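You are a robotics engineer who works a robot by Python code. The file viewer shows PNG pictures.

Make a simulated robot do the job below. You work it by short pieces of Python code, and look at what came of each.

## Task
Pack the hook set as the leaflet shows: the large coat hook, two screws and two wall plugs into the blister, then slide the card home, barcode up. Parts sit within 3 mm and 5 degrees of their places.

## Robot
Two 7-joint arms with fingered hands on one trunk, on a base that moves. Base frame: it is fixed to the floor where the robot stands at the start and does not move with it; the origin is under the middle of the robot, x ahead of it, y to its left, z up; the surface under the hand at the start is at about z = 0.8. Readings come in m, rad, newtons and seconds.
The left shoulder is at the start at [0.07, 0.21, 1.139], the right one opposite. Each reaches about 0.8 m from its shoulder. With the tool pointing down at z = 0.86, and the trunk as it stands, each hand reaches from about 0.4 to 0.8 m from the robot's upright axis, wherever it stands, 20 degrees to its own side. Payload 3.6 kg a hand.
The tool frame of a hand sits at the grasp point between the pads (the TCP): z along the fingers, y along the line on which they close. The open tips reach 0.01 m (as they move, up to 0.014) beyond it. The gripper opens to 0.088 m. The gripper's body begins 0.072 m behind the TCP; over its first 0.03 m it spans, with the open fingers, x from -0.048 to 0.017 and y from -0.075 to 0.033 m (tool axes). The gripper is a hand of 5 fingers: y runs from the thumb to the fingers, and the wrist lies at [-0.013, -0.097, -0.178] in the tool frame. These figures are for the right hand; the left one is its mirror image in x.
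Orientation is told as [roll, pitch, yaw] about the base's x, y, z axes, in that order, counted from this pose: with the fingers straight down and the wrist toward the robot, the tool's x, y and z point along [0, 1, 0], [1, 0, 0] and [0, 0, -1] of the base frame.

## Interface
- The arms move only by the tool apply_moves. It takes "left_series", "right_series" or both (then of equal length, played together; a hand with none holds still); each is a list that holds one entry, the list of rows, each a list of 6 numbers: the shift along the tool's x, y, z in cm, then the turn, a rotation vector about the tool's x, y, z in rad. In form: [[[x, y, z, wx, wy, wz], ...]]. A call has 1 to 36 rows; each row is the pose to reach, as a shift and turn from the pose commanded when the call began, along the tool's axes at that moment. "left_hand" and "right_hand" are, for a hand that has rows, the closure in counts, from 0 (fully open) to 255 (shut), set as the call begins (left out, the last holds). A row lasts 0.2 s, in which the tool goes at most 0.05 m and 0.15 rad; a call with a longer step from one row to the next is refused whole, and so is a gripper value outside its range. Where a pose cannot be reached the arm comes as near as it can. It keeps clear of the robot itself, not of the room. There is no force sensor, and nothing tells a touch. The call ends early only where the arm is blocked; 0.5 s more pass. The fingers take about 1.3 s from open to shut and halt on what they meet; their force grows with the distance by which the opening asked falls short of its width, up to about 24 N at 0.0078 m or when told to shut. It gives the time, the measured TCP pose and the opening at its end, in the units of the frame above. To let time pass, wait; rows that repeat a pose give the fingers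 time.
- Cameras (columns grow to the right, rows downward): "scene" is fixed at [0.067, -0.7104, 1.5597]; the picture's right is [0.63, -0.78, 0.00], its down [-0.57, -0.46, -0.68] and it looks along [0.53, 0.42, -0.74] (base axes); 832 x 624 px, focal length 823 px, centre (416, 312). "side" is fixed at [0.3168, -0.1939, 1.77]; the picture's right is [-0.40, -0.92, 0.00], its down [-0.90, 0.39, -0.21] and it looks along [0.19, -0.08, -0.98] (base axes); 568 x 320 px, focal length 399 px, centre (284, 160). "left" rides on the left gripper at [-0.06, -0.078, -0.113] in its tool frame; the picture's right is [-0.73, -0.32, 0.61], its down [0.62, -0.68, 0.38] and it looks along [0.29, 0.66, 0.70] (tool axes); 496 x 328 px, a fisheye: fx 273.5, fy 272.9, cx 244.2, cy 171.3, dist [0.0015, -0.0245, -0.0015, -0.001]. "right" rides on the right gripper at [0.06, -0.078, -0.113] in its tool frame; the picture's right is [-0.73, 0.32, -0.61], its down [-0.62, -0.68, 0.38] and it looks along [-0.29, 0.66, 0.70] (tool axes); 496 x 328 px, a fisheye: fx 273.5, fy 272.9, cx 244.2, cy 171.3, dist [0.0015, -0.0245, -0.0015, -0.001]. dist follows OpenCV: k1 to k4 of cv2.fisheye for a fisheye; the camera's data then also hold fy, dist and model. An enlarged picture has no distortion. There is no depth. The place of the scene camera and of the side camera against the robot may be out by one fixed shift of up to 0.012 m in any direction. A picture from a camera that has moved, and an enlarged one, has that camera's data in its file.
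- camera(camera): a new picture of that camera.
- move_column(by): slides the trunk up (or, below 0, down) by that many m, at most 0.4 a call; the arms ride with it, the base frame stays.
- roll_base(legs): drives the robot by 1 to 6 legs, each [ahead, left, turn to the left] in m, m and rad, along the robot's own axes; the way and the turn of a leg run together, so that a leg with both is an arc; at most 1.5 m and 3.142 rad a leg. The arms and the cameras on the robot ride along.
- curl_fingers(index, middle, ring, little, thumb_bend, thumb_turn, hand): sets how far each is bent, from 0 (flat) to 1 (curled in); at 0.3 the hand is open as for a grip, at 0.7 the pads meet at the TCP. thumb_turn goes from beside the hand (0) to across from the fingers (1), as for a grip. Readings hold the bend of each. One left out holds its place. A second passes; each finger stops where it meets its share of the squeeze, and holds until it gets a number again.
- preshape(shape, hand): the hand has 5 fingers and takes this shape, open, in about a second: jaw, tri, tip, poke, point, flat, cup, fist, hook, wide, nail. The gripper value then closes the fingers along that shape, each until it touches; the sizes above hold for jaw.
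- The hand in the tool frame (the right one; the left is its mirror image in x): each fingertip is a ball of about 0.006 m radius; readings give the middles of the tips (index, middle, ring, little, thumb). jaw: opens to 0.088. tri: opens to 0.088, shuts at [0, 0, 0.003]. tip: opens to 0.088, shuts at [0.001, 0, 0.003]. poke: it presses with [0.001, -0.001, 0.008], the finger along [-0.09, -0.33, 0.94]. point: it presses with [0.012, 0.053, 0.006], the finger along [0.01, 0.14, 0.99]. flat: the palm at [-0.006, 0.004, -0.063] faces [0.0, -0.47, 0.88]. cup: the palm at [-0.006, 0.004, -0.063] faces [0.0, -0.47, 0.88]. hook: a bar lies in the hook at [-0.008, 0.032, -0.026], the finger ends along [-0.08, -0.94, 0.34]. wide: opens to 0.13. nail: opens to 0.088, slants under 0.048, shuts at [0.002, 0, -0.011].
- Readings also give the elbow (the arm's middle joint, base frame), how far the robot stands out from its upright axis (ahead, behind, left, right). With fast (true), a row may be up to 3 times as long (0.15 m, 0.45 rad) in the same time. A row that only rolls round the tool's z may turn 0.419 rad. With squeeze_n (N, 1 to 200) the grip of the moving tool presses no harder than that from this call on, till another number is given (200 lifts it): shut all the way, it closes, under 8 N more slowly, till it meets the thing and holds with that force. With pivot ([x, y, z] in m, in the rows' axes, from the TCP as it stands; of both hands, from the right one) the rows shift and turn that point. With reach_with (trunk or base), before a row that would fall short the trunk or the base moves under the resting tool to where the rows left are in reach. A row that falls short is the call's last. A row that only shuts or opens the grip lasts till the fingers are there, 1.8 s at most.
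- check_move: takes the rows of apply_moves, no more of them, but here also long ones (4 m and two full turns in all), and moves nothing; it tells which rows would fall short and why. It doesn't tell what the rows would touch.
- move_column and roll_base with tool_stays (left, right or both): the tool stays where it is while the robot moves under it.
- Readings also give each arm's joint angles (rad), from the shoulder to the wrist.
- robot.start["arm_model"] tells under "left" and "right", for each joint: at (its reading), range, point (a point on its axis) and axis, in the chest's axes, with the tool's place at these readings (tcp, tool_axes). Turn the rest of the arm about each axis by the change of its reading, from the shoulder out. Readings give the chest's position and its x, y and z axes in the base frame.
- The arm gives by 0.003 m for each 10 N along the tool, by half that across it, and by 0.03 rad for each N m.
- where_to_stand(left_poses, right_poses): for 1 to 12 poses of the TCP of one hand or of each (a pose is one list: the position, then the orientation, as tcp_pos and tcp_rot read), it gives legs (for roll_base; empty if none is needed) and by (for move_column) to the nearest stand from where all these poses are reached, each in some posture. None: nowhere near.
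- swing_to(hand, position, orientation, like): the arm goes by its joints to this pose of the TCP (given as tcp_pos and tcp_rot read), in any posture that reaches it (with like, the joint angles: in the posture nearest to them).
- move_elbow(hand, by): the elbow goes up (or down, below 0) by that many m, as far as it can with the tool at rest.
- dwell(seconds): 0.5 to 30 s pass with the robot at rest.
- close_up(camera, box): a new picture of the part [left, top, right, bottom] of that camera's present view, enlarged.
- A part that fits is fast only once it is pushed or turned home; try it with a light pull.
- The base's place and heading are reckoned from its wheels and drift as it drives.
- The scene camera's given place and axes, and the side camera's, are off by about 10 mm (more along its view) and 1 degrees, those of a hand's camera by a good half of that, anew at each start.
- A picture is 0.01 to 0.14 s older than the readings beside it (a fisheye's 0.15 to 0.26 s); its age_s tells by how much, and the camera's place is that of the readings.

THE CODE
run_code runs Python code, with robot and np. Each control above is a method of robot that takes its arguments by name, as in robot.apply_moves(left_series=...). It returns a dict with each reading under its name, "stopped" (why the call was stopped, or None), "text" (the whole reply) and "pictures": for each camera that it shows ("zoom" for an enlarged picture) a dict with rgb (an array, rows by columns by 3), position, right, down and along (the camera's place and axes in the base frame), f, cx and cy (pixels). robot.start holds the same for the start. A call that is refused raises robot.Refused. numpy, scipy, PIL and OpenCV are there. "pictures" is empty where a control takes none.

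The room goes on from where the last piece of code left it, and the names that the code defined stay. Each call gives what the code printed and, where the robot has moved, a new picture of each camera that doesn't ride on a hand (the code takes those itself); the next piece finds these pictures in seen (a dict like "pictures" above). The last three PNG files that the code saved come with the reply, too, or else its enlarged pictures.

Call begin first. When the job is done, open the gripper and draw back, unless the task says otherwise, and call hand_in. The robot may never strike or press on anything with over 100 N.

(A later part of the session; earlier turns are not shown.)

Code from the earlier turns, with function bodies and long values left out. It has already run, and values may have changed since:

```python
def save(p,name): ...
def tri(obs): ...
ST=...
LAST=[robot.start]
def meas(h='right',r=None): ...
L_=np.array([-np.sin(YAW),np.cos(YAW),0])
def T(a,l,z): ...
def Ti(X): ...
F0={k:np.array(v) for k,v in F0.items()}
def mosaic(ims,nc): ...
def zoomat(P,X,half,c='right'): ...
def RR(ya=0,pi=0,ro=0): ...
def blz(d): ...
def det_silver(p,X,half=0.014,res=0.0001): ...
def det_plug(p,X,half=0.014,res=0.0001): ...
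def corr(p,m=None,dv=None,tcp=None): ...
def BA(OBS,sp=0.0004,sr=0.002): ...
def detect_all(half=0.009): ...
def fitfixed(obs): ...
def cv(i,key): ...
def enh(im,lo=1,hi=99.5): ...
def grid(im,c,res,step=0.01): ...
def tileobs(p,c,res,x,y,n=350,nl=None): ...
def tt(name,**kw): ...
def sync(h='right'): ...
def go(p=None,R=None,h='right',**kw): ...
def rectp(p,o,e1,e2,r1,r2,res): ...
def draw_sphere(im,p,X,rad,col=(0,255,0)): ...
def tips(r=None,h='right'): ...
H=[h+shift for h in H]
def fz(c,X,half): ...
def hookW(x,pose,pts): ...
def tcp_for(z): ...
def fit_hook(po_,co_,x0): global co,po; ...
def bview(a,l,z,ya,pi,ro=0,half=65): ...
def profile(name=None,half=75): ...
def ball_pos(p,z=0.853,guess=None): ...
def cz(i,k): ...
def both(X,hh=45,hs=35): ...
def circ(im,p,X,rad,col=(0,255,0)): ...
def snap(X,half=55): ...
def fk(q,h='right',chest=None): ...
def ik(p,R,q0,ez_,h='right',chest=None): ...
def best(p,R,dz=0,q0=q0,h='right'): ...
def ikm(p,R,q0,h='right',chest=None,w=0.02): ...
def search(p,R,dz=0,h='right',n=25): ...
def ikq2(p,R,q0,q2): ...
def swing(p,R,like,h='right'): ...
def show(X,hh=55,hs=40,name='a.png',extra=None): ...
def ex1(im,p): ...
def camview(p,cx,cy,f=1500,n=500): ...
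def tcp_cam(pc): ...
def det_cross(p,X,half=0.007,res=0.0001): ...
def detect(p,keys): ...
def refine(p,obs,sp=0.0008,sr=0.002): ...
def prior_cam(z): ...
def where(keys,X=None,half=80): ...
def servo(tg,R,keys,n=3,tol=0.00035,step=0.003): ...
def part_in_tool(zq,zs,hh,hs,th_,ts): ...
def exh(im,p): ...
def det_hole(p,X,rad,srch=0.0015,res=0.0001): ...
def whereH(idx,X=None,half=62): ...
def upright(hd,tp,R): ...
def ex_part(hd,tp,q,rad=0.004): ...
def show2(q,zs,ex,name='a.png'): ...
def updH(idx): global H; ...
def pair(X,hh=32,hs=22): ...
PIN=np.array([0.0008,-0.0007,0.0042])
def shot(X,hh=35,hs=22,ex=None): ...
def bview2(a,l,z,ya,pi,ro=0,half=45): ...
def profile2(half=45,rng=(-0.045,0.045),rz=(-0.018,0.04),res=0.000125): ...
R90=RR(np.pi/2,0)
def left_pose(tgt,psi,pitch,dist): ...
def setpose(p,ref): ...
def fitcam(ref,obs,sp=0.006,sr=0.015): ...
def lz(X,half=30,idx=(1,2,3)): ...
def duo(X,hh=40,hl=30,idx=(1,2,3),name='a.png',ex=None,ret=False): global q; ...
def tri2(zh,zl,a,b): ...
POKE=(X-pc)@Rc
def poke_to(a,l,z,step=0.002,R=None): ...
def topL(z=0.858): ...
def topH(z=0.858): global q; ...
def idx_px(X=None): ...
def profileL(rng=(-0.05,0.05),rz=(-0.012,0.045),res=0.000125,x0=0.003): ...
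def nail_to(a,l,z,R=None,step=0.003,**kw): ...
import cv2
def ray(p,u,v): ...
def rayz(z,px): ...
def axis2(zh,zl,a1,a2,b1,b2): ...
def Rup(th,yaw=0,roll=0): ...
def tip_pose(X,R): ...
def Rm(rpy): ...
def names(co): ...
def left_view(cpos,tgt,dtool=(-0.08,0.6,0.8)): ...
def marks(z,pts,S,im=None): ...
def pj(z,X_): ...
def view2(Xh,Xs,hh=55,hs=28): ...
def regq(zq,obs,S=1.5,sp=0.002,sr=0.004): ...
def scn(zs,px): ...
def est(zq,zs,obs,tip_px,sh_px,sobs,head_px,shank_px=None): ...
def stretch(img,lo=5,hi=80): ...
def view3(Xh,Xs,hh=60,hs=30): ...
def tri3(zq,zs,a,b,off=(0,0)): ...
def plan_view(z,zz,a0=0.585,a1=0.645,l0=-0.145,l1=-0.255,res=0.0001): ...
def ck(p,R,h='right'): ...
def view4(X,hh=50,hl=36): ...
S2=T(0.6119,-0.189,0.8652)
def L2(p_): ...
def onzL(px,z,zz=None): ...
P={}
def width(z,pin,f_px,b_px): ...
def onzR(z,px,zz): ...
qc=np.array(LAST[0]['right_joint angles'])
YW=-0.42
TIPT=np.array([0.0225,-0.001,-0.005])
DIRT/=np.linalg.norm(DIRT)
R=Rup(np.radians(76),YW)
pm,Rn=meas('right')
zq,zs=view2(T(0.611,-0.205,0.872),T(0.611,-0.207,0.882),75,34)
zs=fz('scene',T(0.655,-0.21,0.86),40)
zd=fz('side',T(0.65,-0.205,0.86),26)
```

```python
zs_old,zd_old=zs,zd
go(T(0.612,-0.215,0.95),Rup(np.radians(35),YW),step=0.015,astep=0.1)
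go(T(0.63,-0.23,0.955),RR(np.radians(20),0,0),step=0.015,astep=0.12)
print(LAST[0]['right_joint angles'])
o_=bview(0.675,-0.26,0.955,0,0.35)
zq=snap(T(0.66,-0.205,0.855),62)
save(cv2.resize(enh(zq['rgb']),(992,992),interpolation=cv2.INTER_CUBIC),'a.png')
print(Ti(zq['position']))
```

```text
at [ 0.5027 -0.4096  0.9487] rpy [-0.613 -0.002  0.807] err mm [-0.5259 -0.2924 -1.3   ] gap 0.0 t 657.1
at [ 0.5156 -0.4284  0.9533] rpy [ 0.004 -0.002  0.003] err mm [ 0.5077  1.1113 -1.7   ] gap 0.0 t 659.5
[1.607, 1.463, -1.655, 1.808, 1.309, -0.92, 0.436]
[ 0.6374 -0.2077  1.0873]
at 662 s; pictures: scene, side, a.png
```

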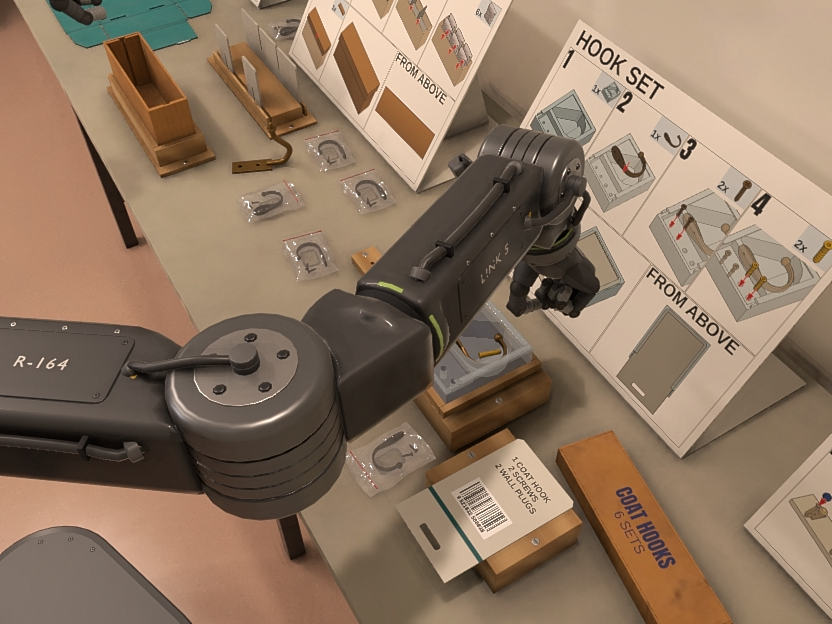

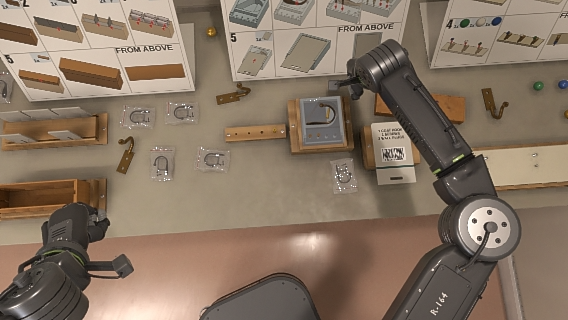

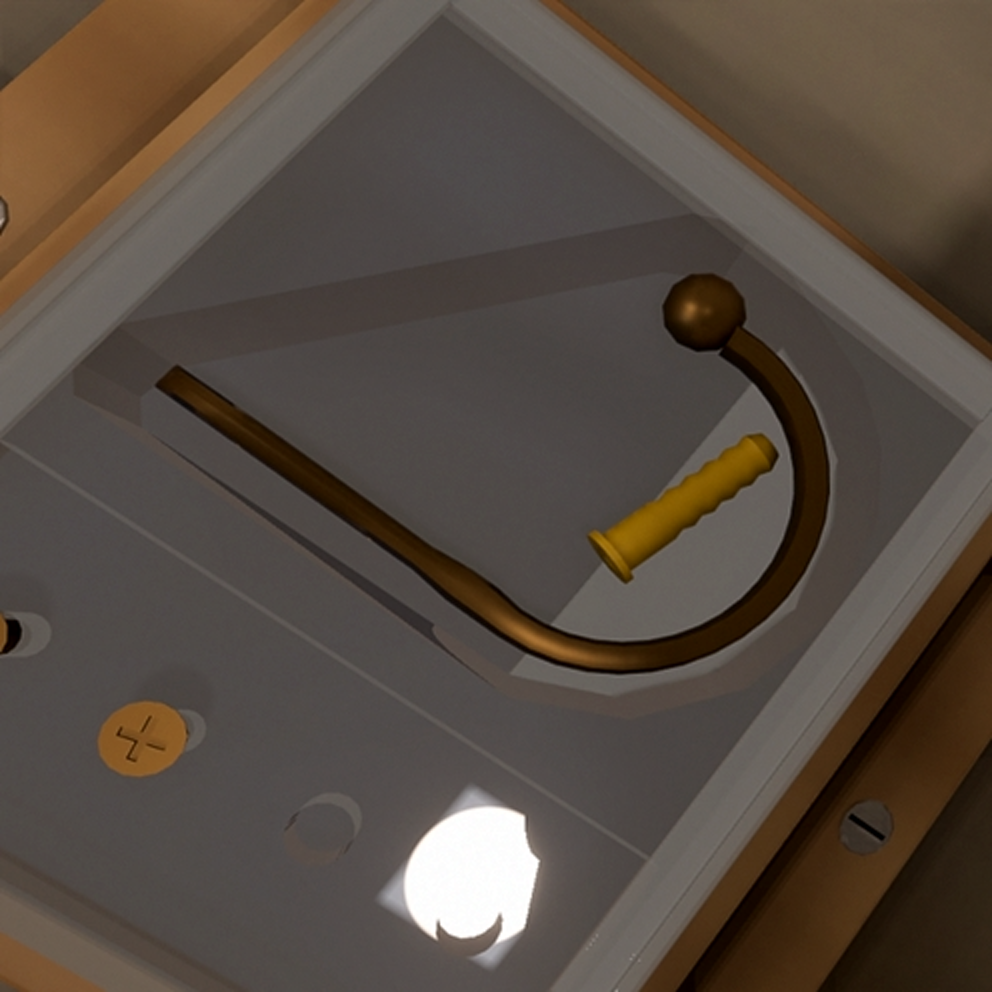

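```python
z1=regq(zq,[(H[2],(319,835)),(F0['nR'],(866,828)),(S2,(141,738))],S=2.0)
def t3(a,b):
    X_,e=tri([(z1,a[0]/2,a[1]/2),(zs_old,b[0]*624/744,b[1]*624/744)]); return X_,e
for nm_,a_,b_ in [('H2',(319,835),(176,542)),('head',(607,558),(511,424)),('tip',(765,445),(708,385)),('ball',(704,312),(686,259)),('plate_end',(170,377),(240,180))]:
    X_,e=t3(a_,b_); P[nm_]=X_; print(nm_,Ti(X_)*1e3,e)
zs=fz('scene',T(0.66,-0.212,0.855),26)
save(np.hstack([plan_view(z1,0.856,a0=0.622,a1=0.7,l0=-0.15,l1=-0.25),cv2.copyMakeBorder(cv2.resize(enh(zs['rgb']),(992,744),interpolation=cv2.INTER_CUBIC),0,plan_view(z1,0.856,a0=0.622,a1=0.7,l0=-0.15,l1=-0.25).shape[0]-744,0,0,0)]),'a.png')
```

```text
reg [ 0.13 -0.04 -1.88] [ 0.0004  0.0004 -0.0035] [-5.4 -0.6  1.2  0.1  4.   0.5]
H2 [ 611.2557 -209.0595  855.0752] [0.17, 0.17]
head [ 654.5486 -214.4887  854.5969] [0.03, 0.03]
tip [ 678.0371 -221.163   853.7029] [0.29, 0.29]
ball [ 687.0798 -204.1426  853.9637] [0.01, 0.01]
plate_end [ 645.2744 -165.6948  856.3489] [2.2, 2.2]
at 662 s; pictures: a.png
```

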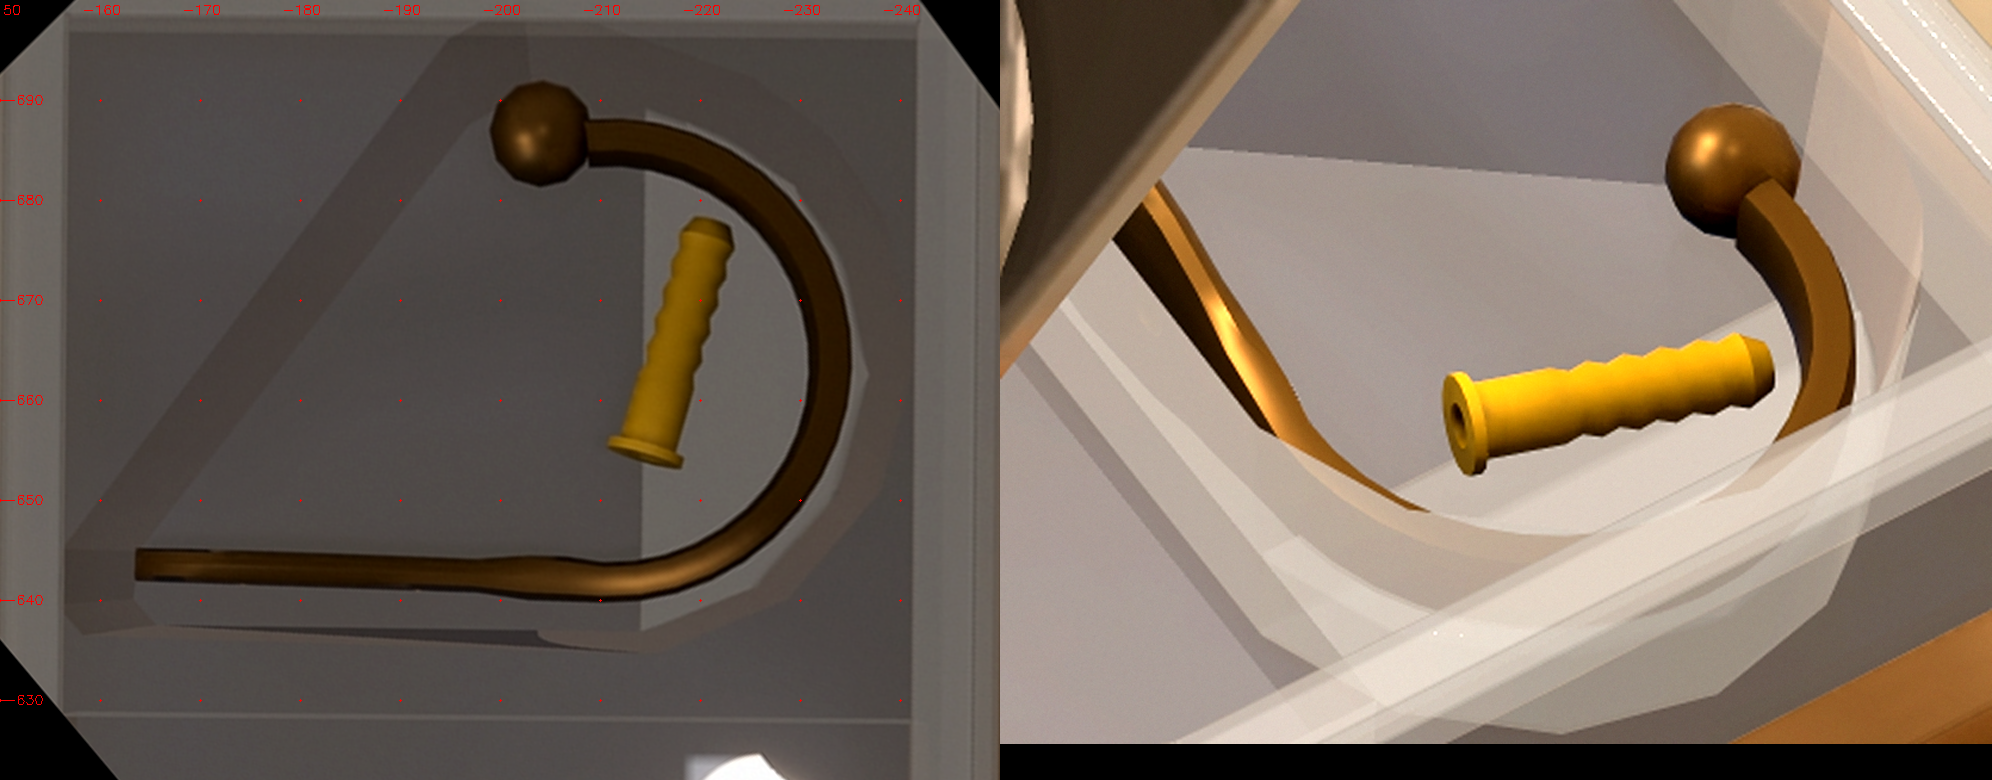

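```python
R_=RR(0,0,0)
go(T(0.65,-0.2,0.95),R_,step=0.03,astep=0.12)
r=robot.preshape(shape='tip',hand='right'); LAST[0]=r
go(T(0.6422,-0.0866,0.93),R_,step=0.03,grip=215,squeeze_n=1)
go(F0['pl2']+np.array([0,0,0.015])-R_@PIN,R_,step=0.015)
go(F0['pl2']+np.array([0,0,-0.0022])-R_@PIN,R_,step=0.005)
print(LAST[0]['right_joint angles'],LAST[0]['right_fingertips'])
X=F0['pl2']
zq,zs=view2(X+[0,0,-0.002],X+[0,0,-0.002],40,20)
print(pj(zq,X)*1.5,pj(zs,X)*744/624+[744,0])
```

```text
at [ 0.5434 -0.4092  0.9498] rpy [-0.004 -0.001 -0.342] err mm [-0.6597 -1.1571 -0.2   ] gap 0.0 t 663.3
at [ 0.5746 -0.2963  0.9292] rpy [-0.004  0.001 -0.342] err mm [-0.4708  2.387  -0.8   ] gap 0.0162 t 665.7
at [ 0.5738 -0.2993  0.8444] rpy [-0.001  0.003 -0.344] err mm [-1.6389  0.3587 -0.6398] gap 0.0133 t 667.5
at [ 0.5754 -0.2985  0.8283] rpy [-0.001  0.003 -0.344] err mm [-0.0389  1.1587  0.4602] gap 0.0133 t 668.6
[1.452, 0.965, -1.861, 1.712, 0.744, -1.009, 1.449] [[0.0005, 0.0127, 0.0039], [-0.0075, -0.0032, -0.0402], [-0.0212, -0.0059, -0.0465], [-0.0301, -0.0072, -0.0514], [0.0, -0.0141, 0.0033]]
[393.1858 349.9361] [1247.662   343.2553]
at 669 s; pictures: scene, side, a.png
```

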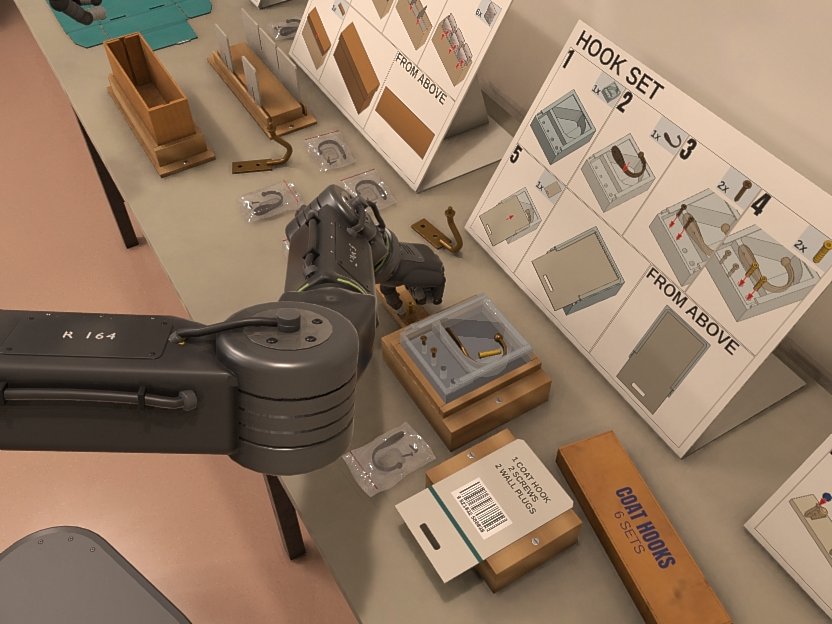

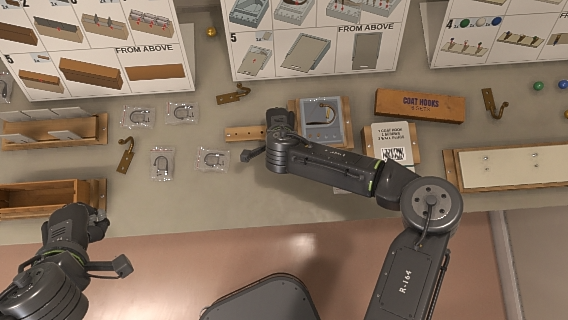

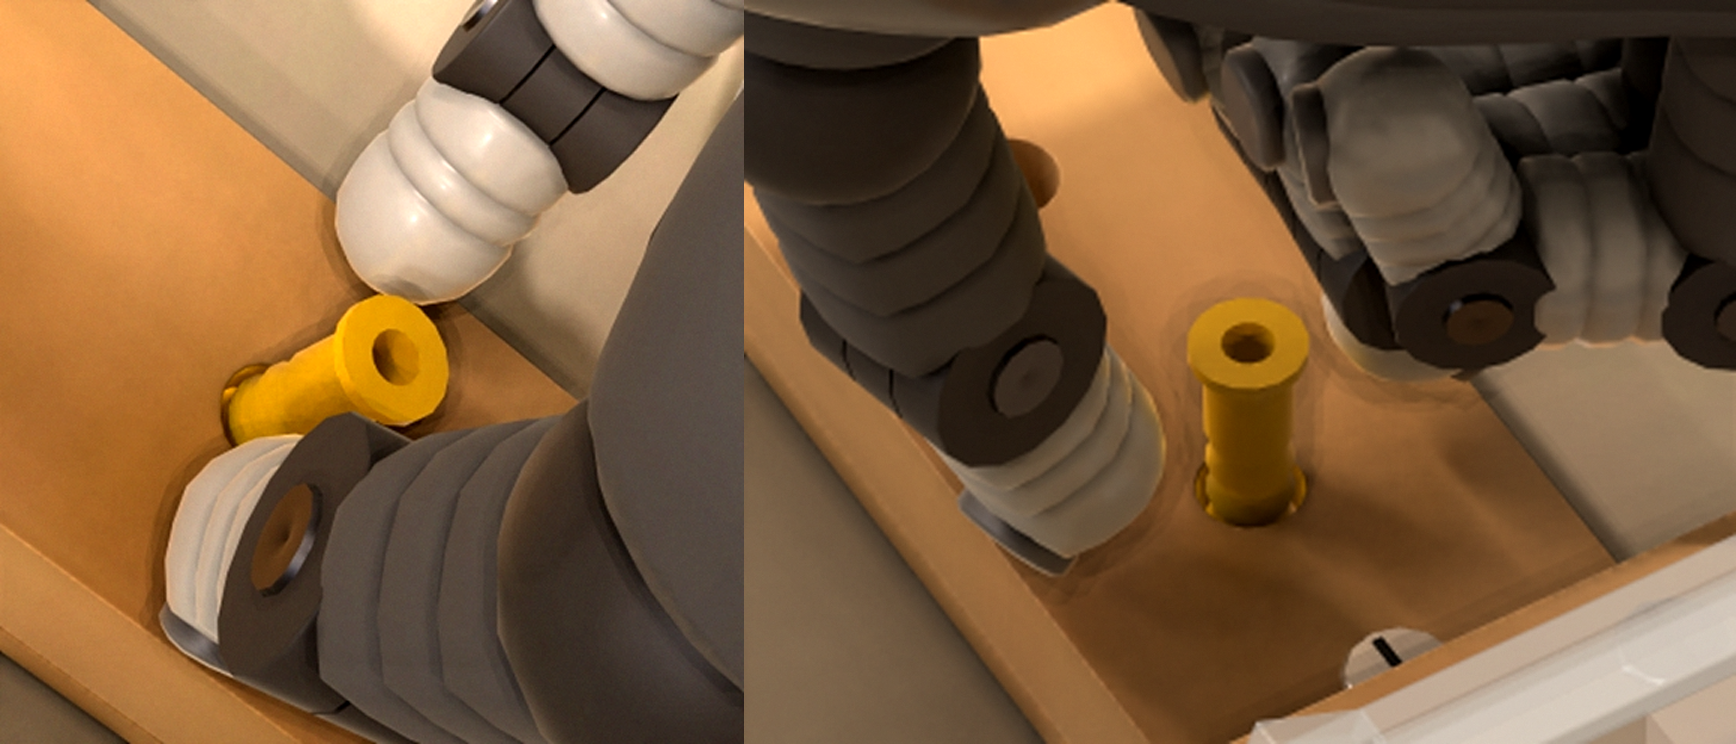

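```python
go(ST['right']['p']-L_*0.0006,R_,step=0.001)
def logdw(n,dt=0.5):
    for i_ in range(n):
        r=robot.dwell(seconds=dt); LAST[0]=r
        ft=r['right_fingertips']; print(r['clock'],r['right_finger_gap'],ft[0],ft[4])
r=robot.apply_moves(right_series=[[[0,0,0,0,0,0]]*1],right_hand=240,squeeze_n=1); LAST[0]=r
print(r['clock'],r['right_finger_gap'],r['right_fingertips'][0],r['right_fingertips'][4])
logdw(6)
zq,zs=view2(X+[0,0,-0.002],X+[0,0,-0.002],40,20)
```

```text
at [ 0.575  -0.2992  0.8264] rpy [-0.001  0.001 -0.344] err mm [-0.236   1.0233 -1.4398] gap 0.0133 t 669.6
670.8 0.0048 [0.0011, 0.0078, 0.005] [0.0002, -0.0105, 0.0026]
671.3 0.0057 [0.0013, 0.0066, 0.0029] [0.0002, -0.0105, 0.0026]
671.8 0.0041 [0.0008, 0.0075, 0.0039] [0.0002, -0.0105, 0.0026]
672.3 0.0035 [0.0008, 0.0075, 0.0039] [0.0002, -0.0105, 0.0026]
672.9 0.0039 [0.0008, 0.0075, 0.0039] [0.0002, -0.0105, 0.0026]
673.4 0.0039 [0.0008, 0.0075, 0.0039] [0.0002, -0.0105, 0.0026]
673.9 0.0039 [0.0008, 0.0075, 0.0039] [0.0002, -0.0105, 0.0026]
at 674 s; pictures: scene, side, a.png
```

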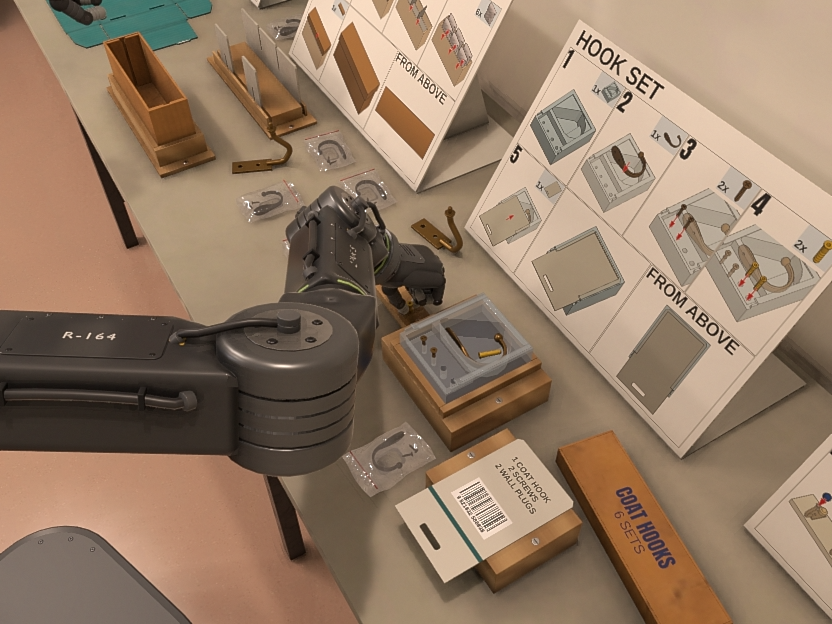

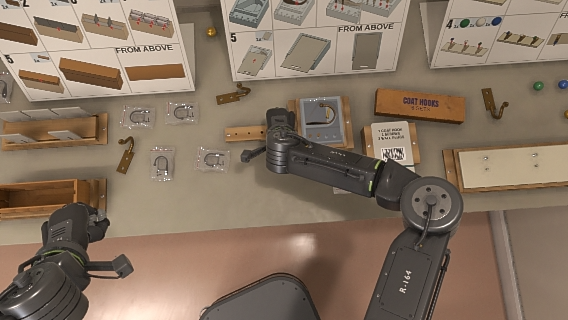

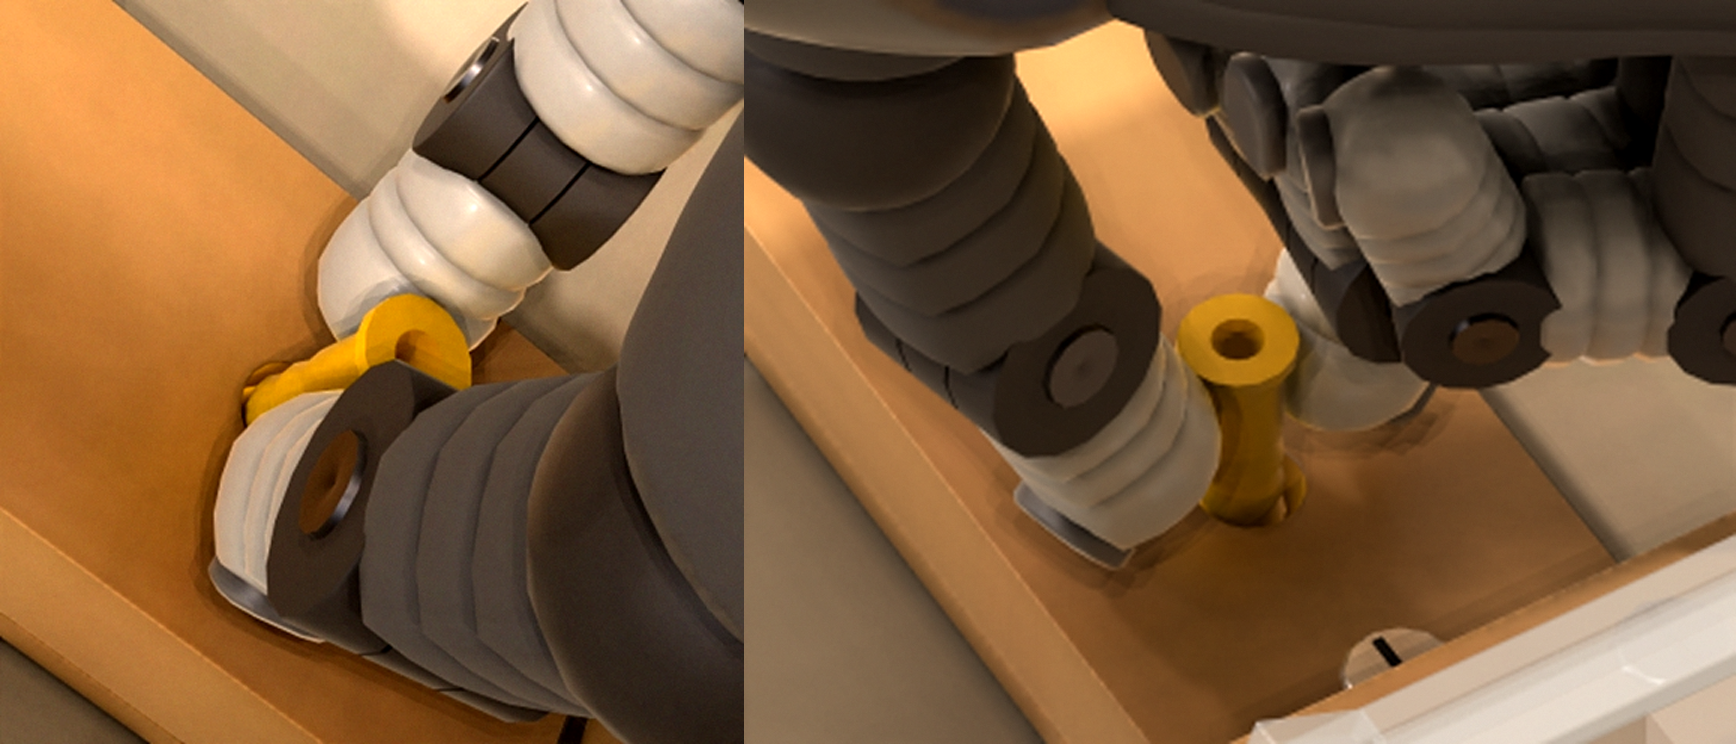

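```python
go(ST['right']['p']+np.array([0,0,0.0065]),R_,step=0.002)
ims=[]
Xc=X+[0,0,0.002]
for i_ in range(4):
    a_=snap(Xc,34); b_=fz('scene',Xc,16)
    ims.append(np.vstack([cv2.resize(enh(a_['rgb']),(480,480),interpolation=cv2.INTER_CUBIC),cv2.resize(enh(b_['rgb']),(480,360),interpolation=cv2.INTER_CUBIC)]))
    if i_<3: logdw(1,13)
save(np.hstack(ims),'a.png')
```

```text
at [ 0.5758 -0.2995  0.8337] rpy [-0.001  0.001 -0.344] err mm [ 0.564   0.7233 -0.6398] gap 0.0035 t 675.6
689.1 0.0035 [0.0008, 0.0075, 0.0039] [0.0002, -0.0105, 0.0026]
702.6 0.0035 [0.0008, 0.0075, 0.0039] [0.0002, -0.0105, 0.0026]
716.1 0.0035 [0.0008, 0.0075, 0.0039] [0.0002, -0.0105, 0.0026]
at 717 s; pictures: scene, side, a.png
```

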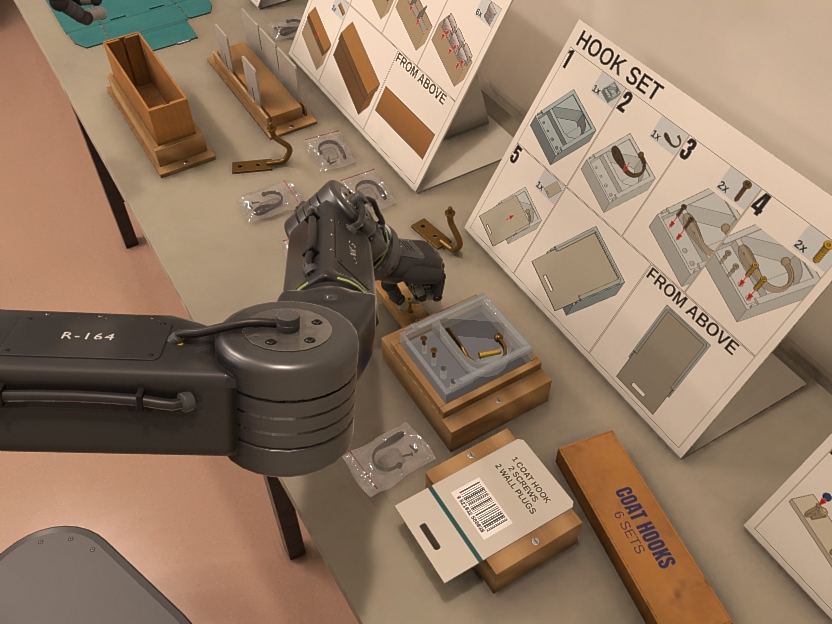

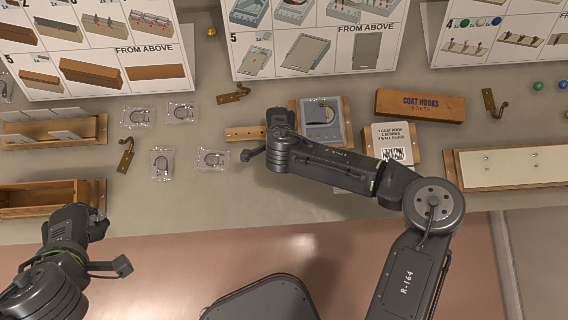

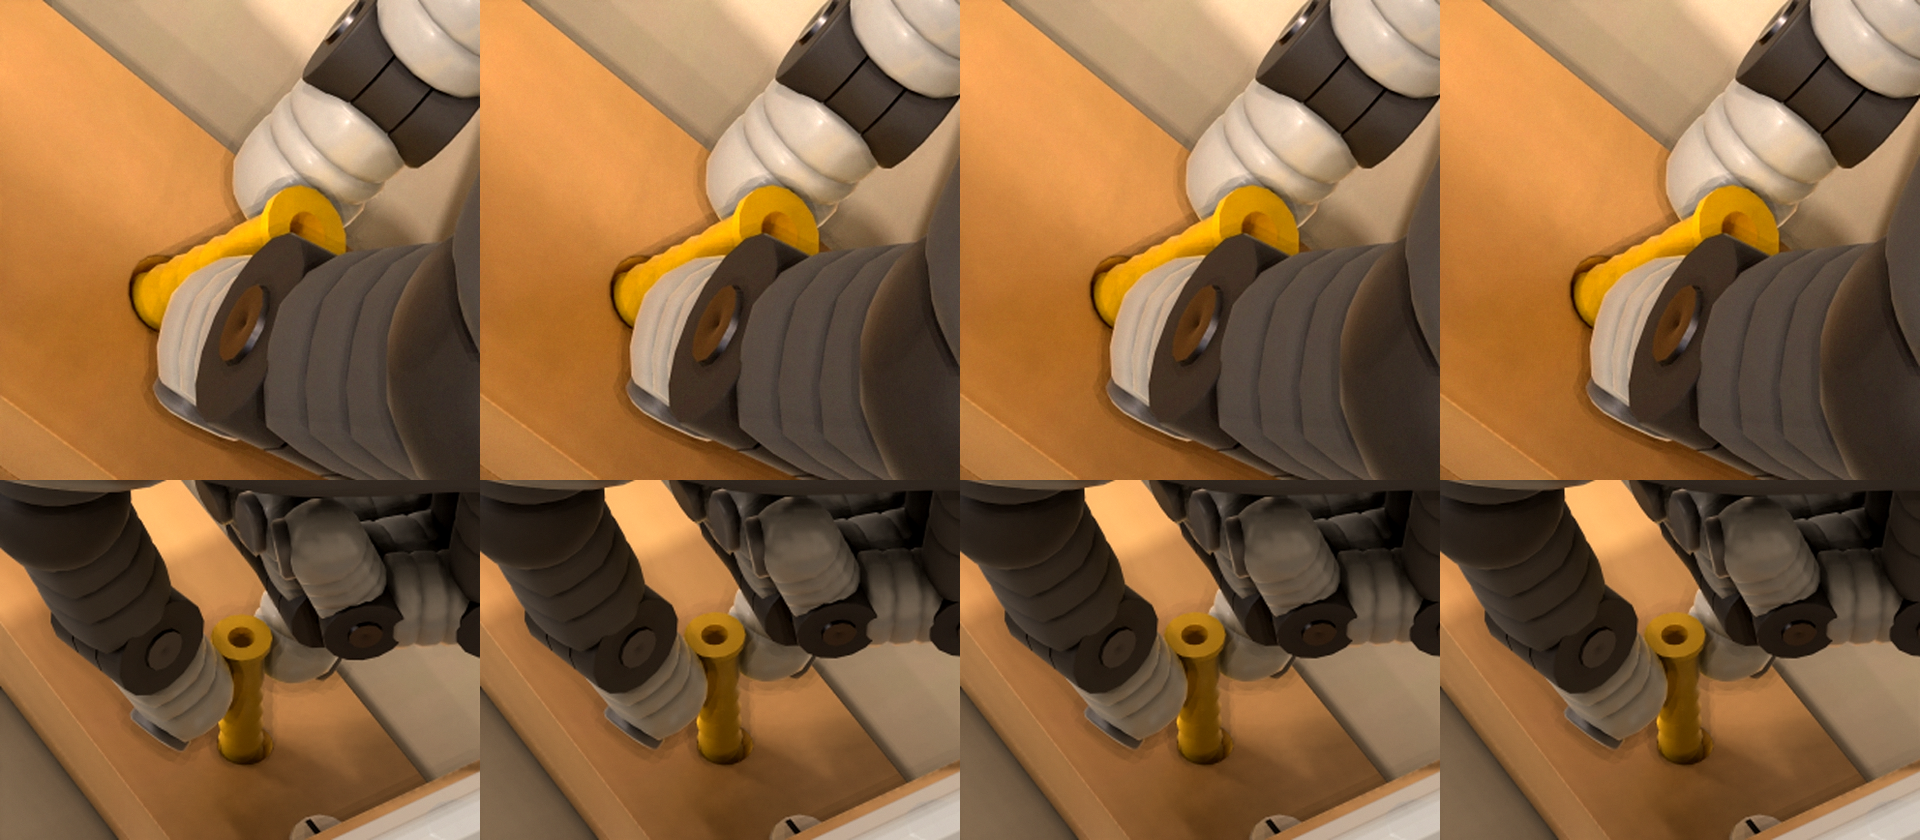

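```python
p0=ST['right']['p'].copy(); piv=p0+R_@PIN
def pose_about(ya,dz): 
    Rr=RR(ya,0,0); return piv+np.array([0,0,dz])-Rr@PIN,Rr
ims=[]
for rep in range(3):
    for ya,dz in [(0.35,-0.004),(-0.2,0.0),(0.35,-0.004),(0,0)]:
        p_,Rr=pose_about(ya,dz); go(p_,Rr,step=0.004,astep=0.12,quiet=True)
    print(LAST[0]['clock'],LAST[0]['right_finger_gap'],LAST[0]['right_fingertips'][0],LAST[0]['right_fingertips'][4])
    a_=snap(Xc,34); b_=fz('scene',Xc,16)
    ims.append(np.vstack([cv2.resize(enh(a_['rgb']),(480,480),interpolation=cv2.INTER_CUBIC),cv2.resize(enh(b_['rgb']),(480,360),interpolation=cv2.INTER_CUBIC)]))
save(np.hstack(ims),'a.png')
```

```text
722.4 0.0035 [0.0008, 0.0075, 0.0039] [0.0002, -0.0105, 0.0026]
728.5 0.0035 [0.0008, 0.0075, 0.0039] [0.0002, -0.0105, 0.0026]
734.2 0.0035 [0.0008, 0.0075, 0.0039] [0.0002, -0.0105, 0.0026]
at 735 s; pictures: scene, side, a.png
```

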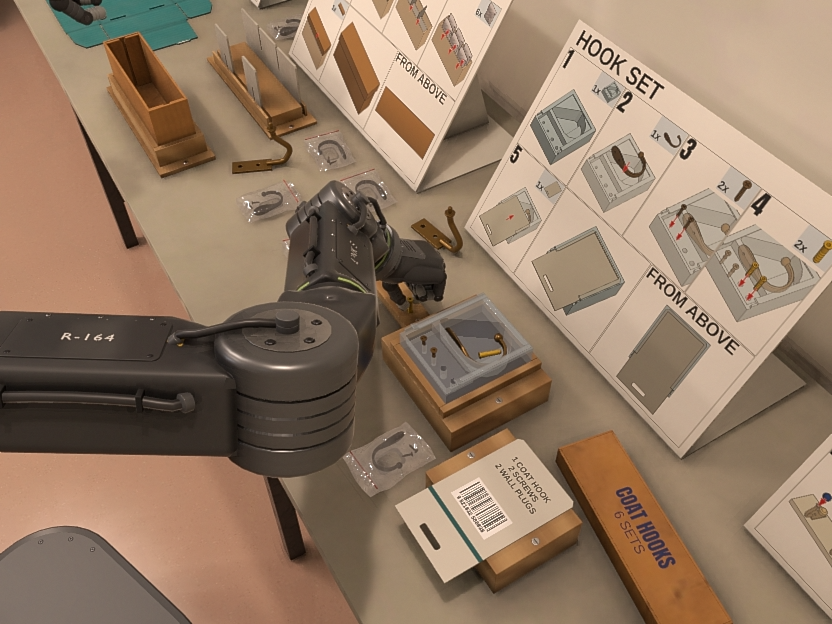

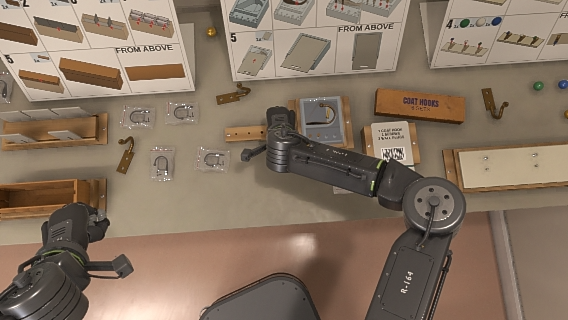

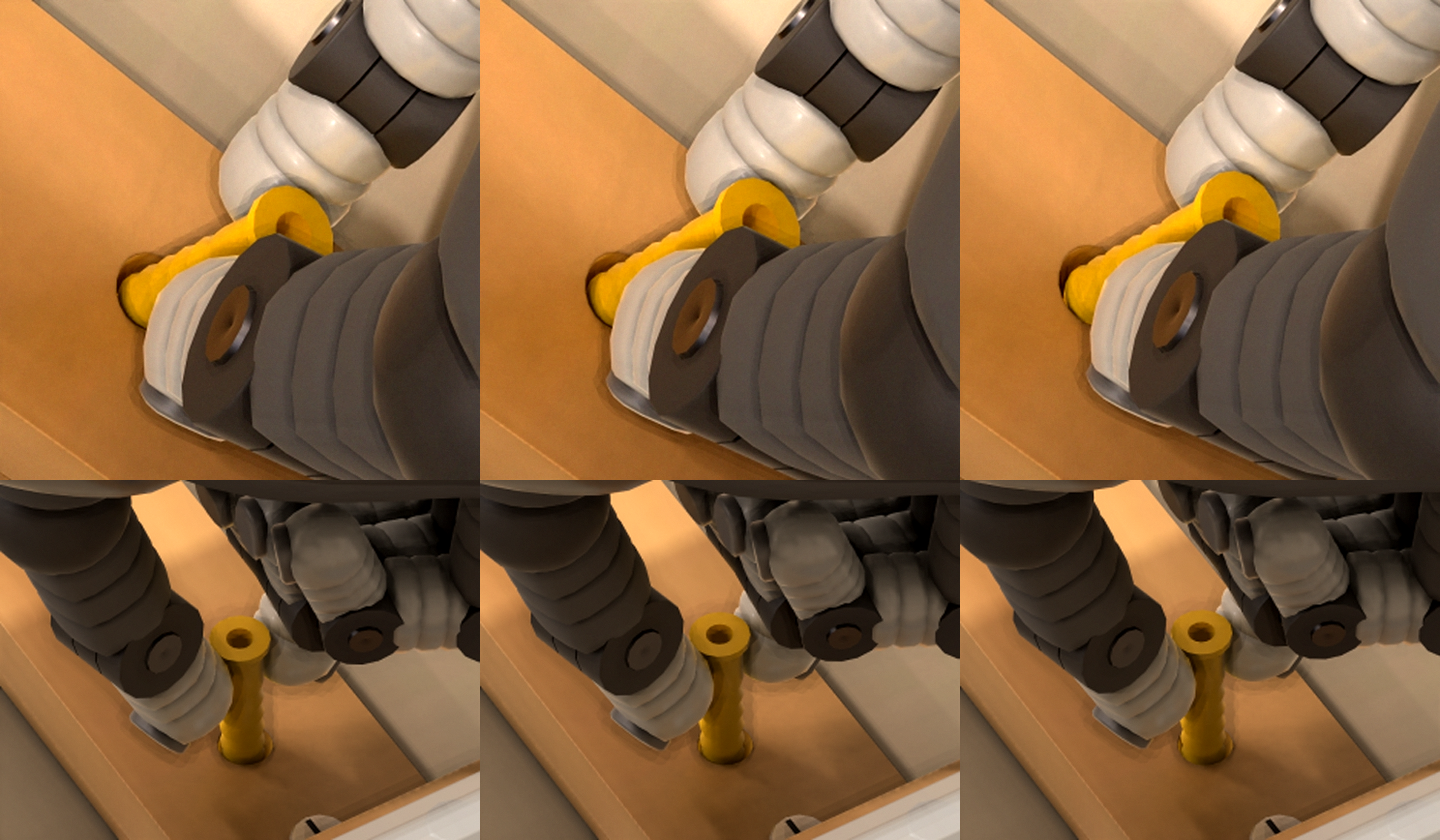

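```python
go(p0+np.array([0,0,0.005]),R_,step=0.002)
ims=[]
for i_ in range(3):
    a_=snap(Xc+[0,0,0.004],34); b_=fz('scene',Xc+[0,0,0.002],16)
    ims.append(np.vstack([cv2.resize(enh(a_['rgb']),(480,480),interpolation=cv2.INTER_CUBIC),cv2.resize(enh(b_['rgb']),(480,360),interpolation=cv2.INTER_CUBIC)]))
    if i_<2: logdw(1,12)
go(p0+np.array([0,0,-0.005]),R_,step=0.002)
r=robot.apply_moves(right_series=[[[0,0,0,0,0,0]]*3],right_hand=215); LAST[0]=r
go(p0+np.array([0,0,0.03]),R_,step=0.008)
a_=snap(Xc,34); b_=fz('scene',Xc,16)
ims.append(np.vstack([cv2.resize(enh(a_['rgb']),(480,480),interpolation=cv2.INTER_CUBIC),cv2.resize(enh(b_['rgb']),(480,360),interpolation=cv2.INTER_CUBIC)]))
save(np.hstack(ims),'a.png')
```

```text
at [ 0.5745 -0.2989  0.8402] rpy [ 0.     0.    -0.341] err mm [-0.736   1.3233  0.8602] gap 0.0035 t 735.7
748.2 0.0035 [0.0008, 0.0075, 0.0039] [0.0002, -0.0105, 0.0026]
760.7 0.0035 [0.0008, 0.0075, 0.0039] [0.0002, -0.0105, 0.0026]
at [ 0.5743 -0.2989  0.829 ] rpy [ 0.     0.    -0.341] err mm [-0.936   1.3233 -0.3398] gap 0.0044 t 762.9
at [ 0.574  -0.3012  0.8653] rpy [ 0.002  0.001 -0.341] err mm [-1.236  -0.9767  0.9602] gap 0.0124 t 765.6
at 766 s; pictures: scene, side, a.png
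```

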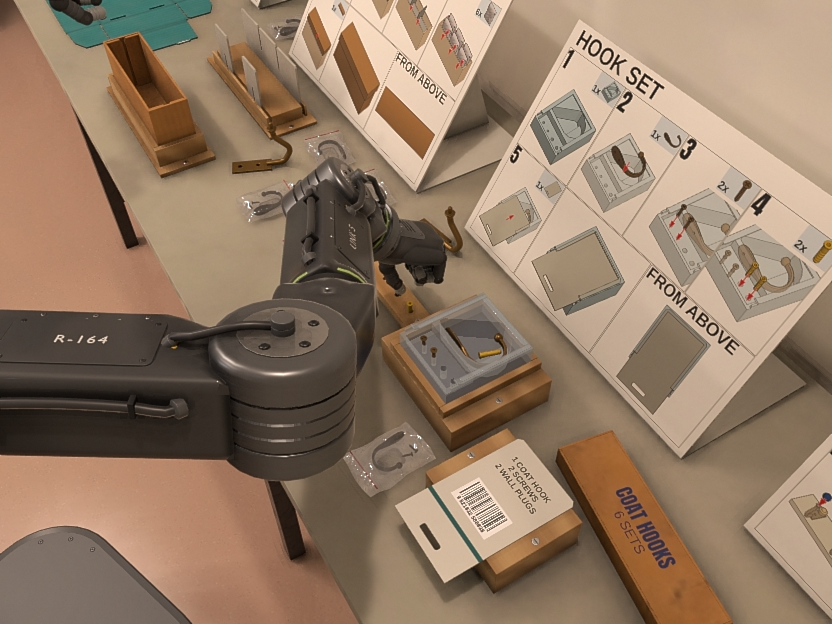

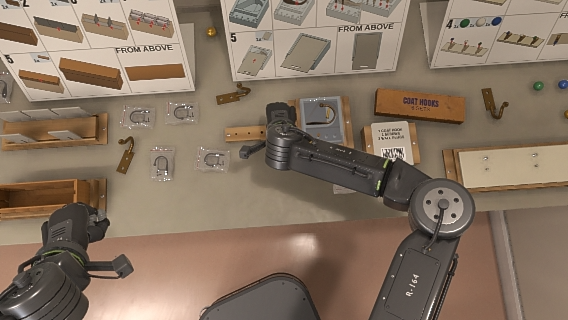

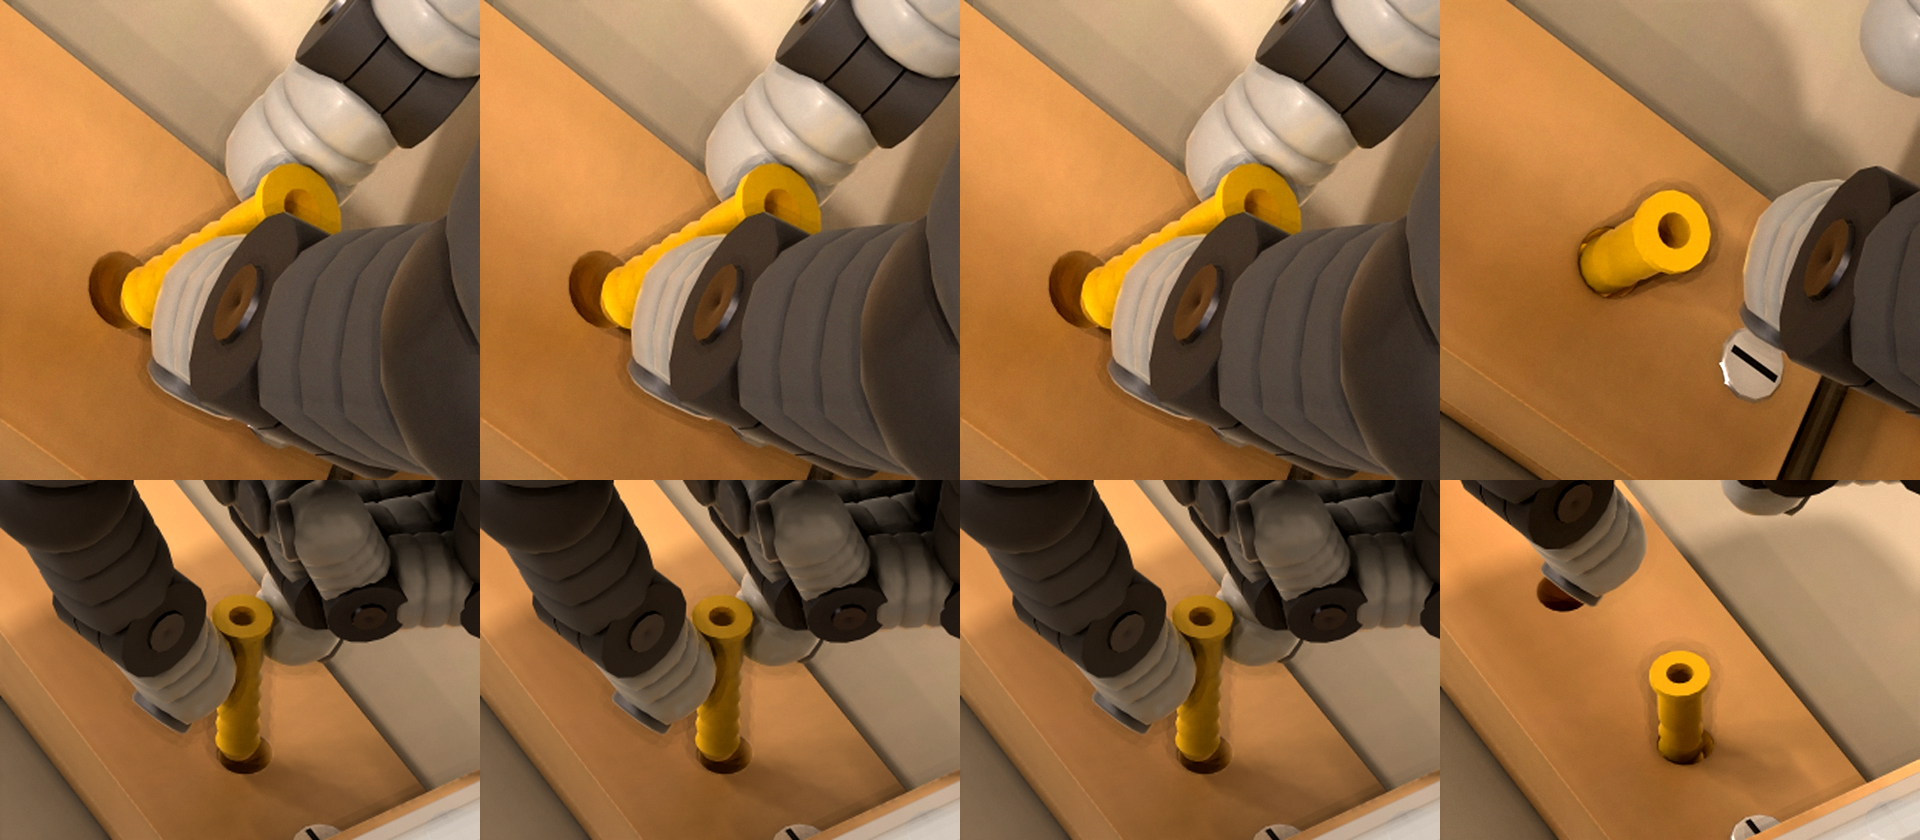

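```python
go(T(0.64,-0.11,0.93),R_,step=0.03)
r=robot.preshape(shape='poke',hand='right'); LAST[0]=r
PK=np.array([0.0018,-0.0005,0.0])
def poke0(a,l,z,step=0.002,R=None):
    R=R_ if R is None else R
    go(T(a,l,z)-R@PK,R,step=step,quiet=True)
go(T(0.665,-0.205,0.925),R_,step=0.03,grip=255)
poke0(0.674,-0.2085,0.885,0.012)
poke0(0.674,-0.2085,0.872,0.004)
pm,Rn=meas('right'); print(Ti(pm),LAST[0]['right_fingertips'],LAST[0]['right_joint angles'])
XP=T(0.665,-0.214,0.857)
zq,zs=view2(XP,XP,55,28)
for nm_ in ['head','tip','ball']: print(nm_,pj(zq,P[nm_])*1.5,pj(zs,P[nm_])*744/624+[744,0])
print(pj(zq,pm+Rn@POKE)*1.5,pj(zs,pm+Rn@POKE)*744/624+[744,0])
```

```text
at [ 0.5651 -0.3187  0.9292] rpy [ 0.001  0.    -0.341] err mm [ 0.0133  1.2642 -0.8   ] gap 0.0124 t 767.3
at [ 0.5565 -0.4166  0.9235] rpy [ 0.001  0.002 -0.341] err mm [ 0.0151  1.2213 -1.5   ] gap 0.0 t 770.3
[ 0.6732 -0.2104  0.8724] [[0.0023, -0.0001, 0.0031], [-0.0078, -0.0033, -0.0392], [-0.0209, -0.006, -0.0459], [-0.0315, -0.0075, -0.0522], [0.0053, -0.0029, -0.0351]] [1.482, 1.232, -1.772, 1.637, 0.949, -0.871, 1.038]
head [327.7997 449.8714] [1141.5314  446.328 ]
tip [469.3292 279.3921] [1419.8516  391.1822]
ball [375.3302 106.8338] [1391.7992  210.6202]
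[431.8074 202.0751] [1291.8811  208.2548]
at 773 s; pictures: scene, side, a.png
```

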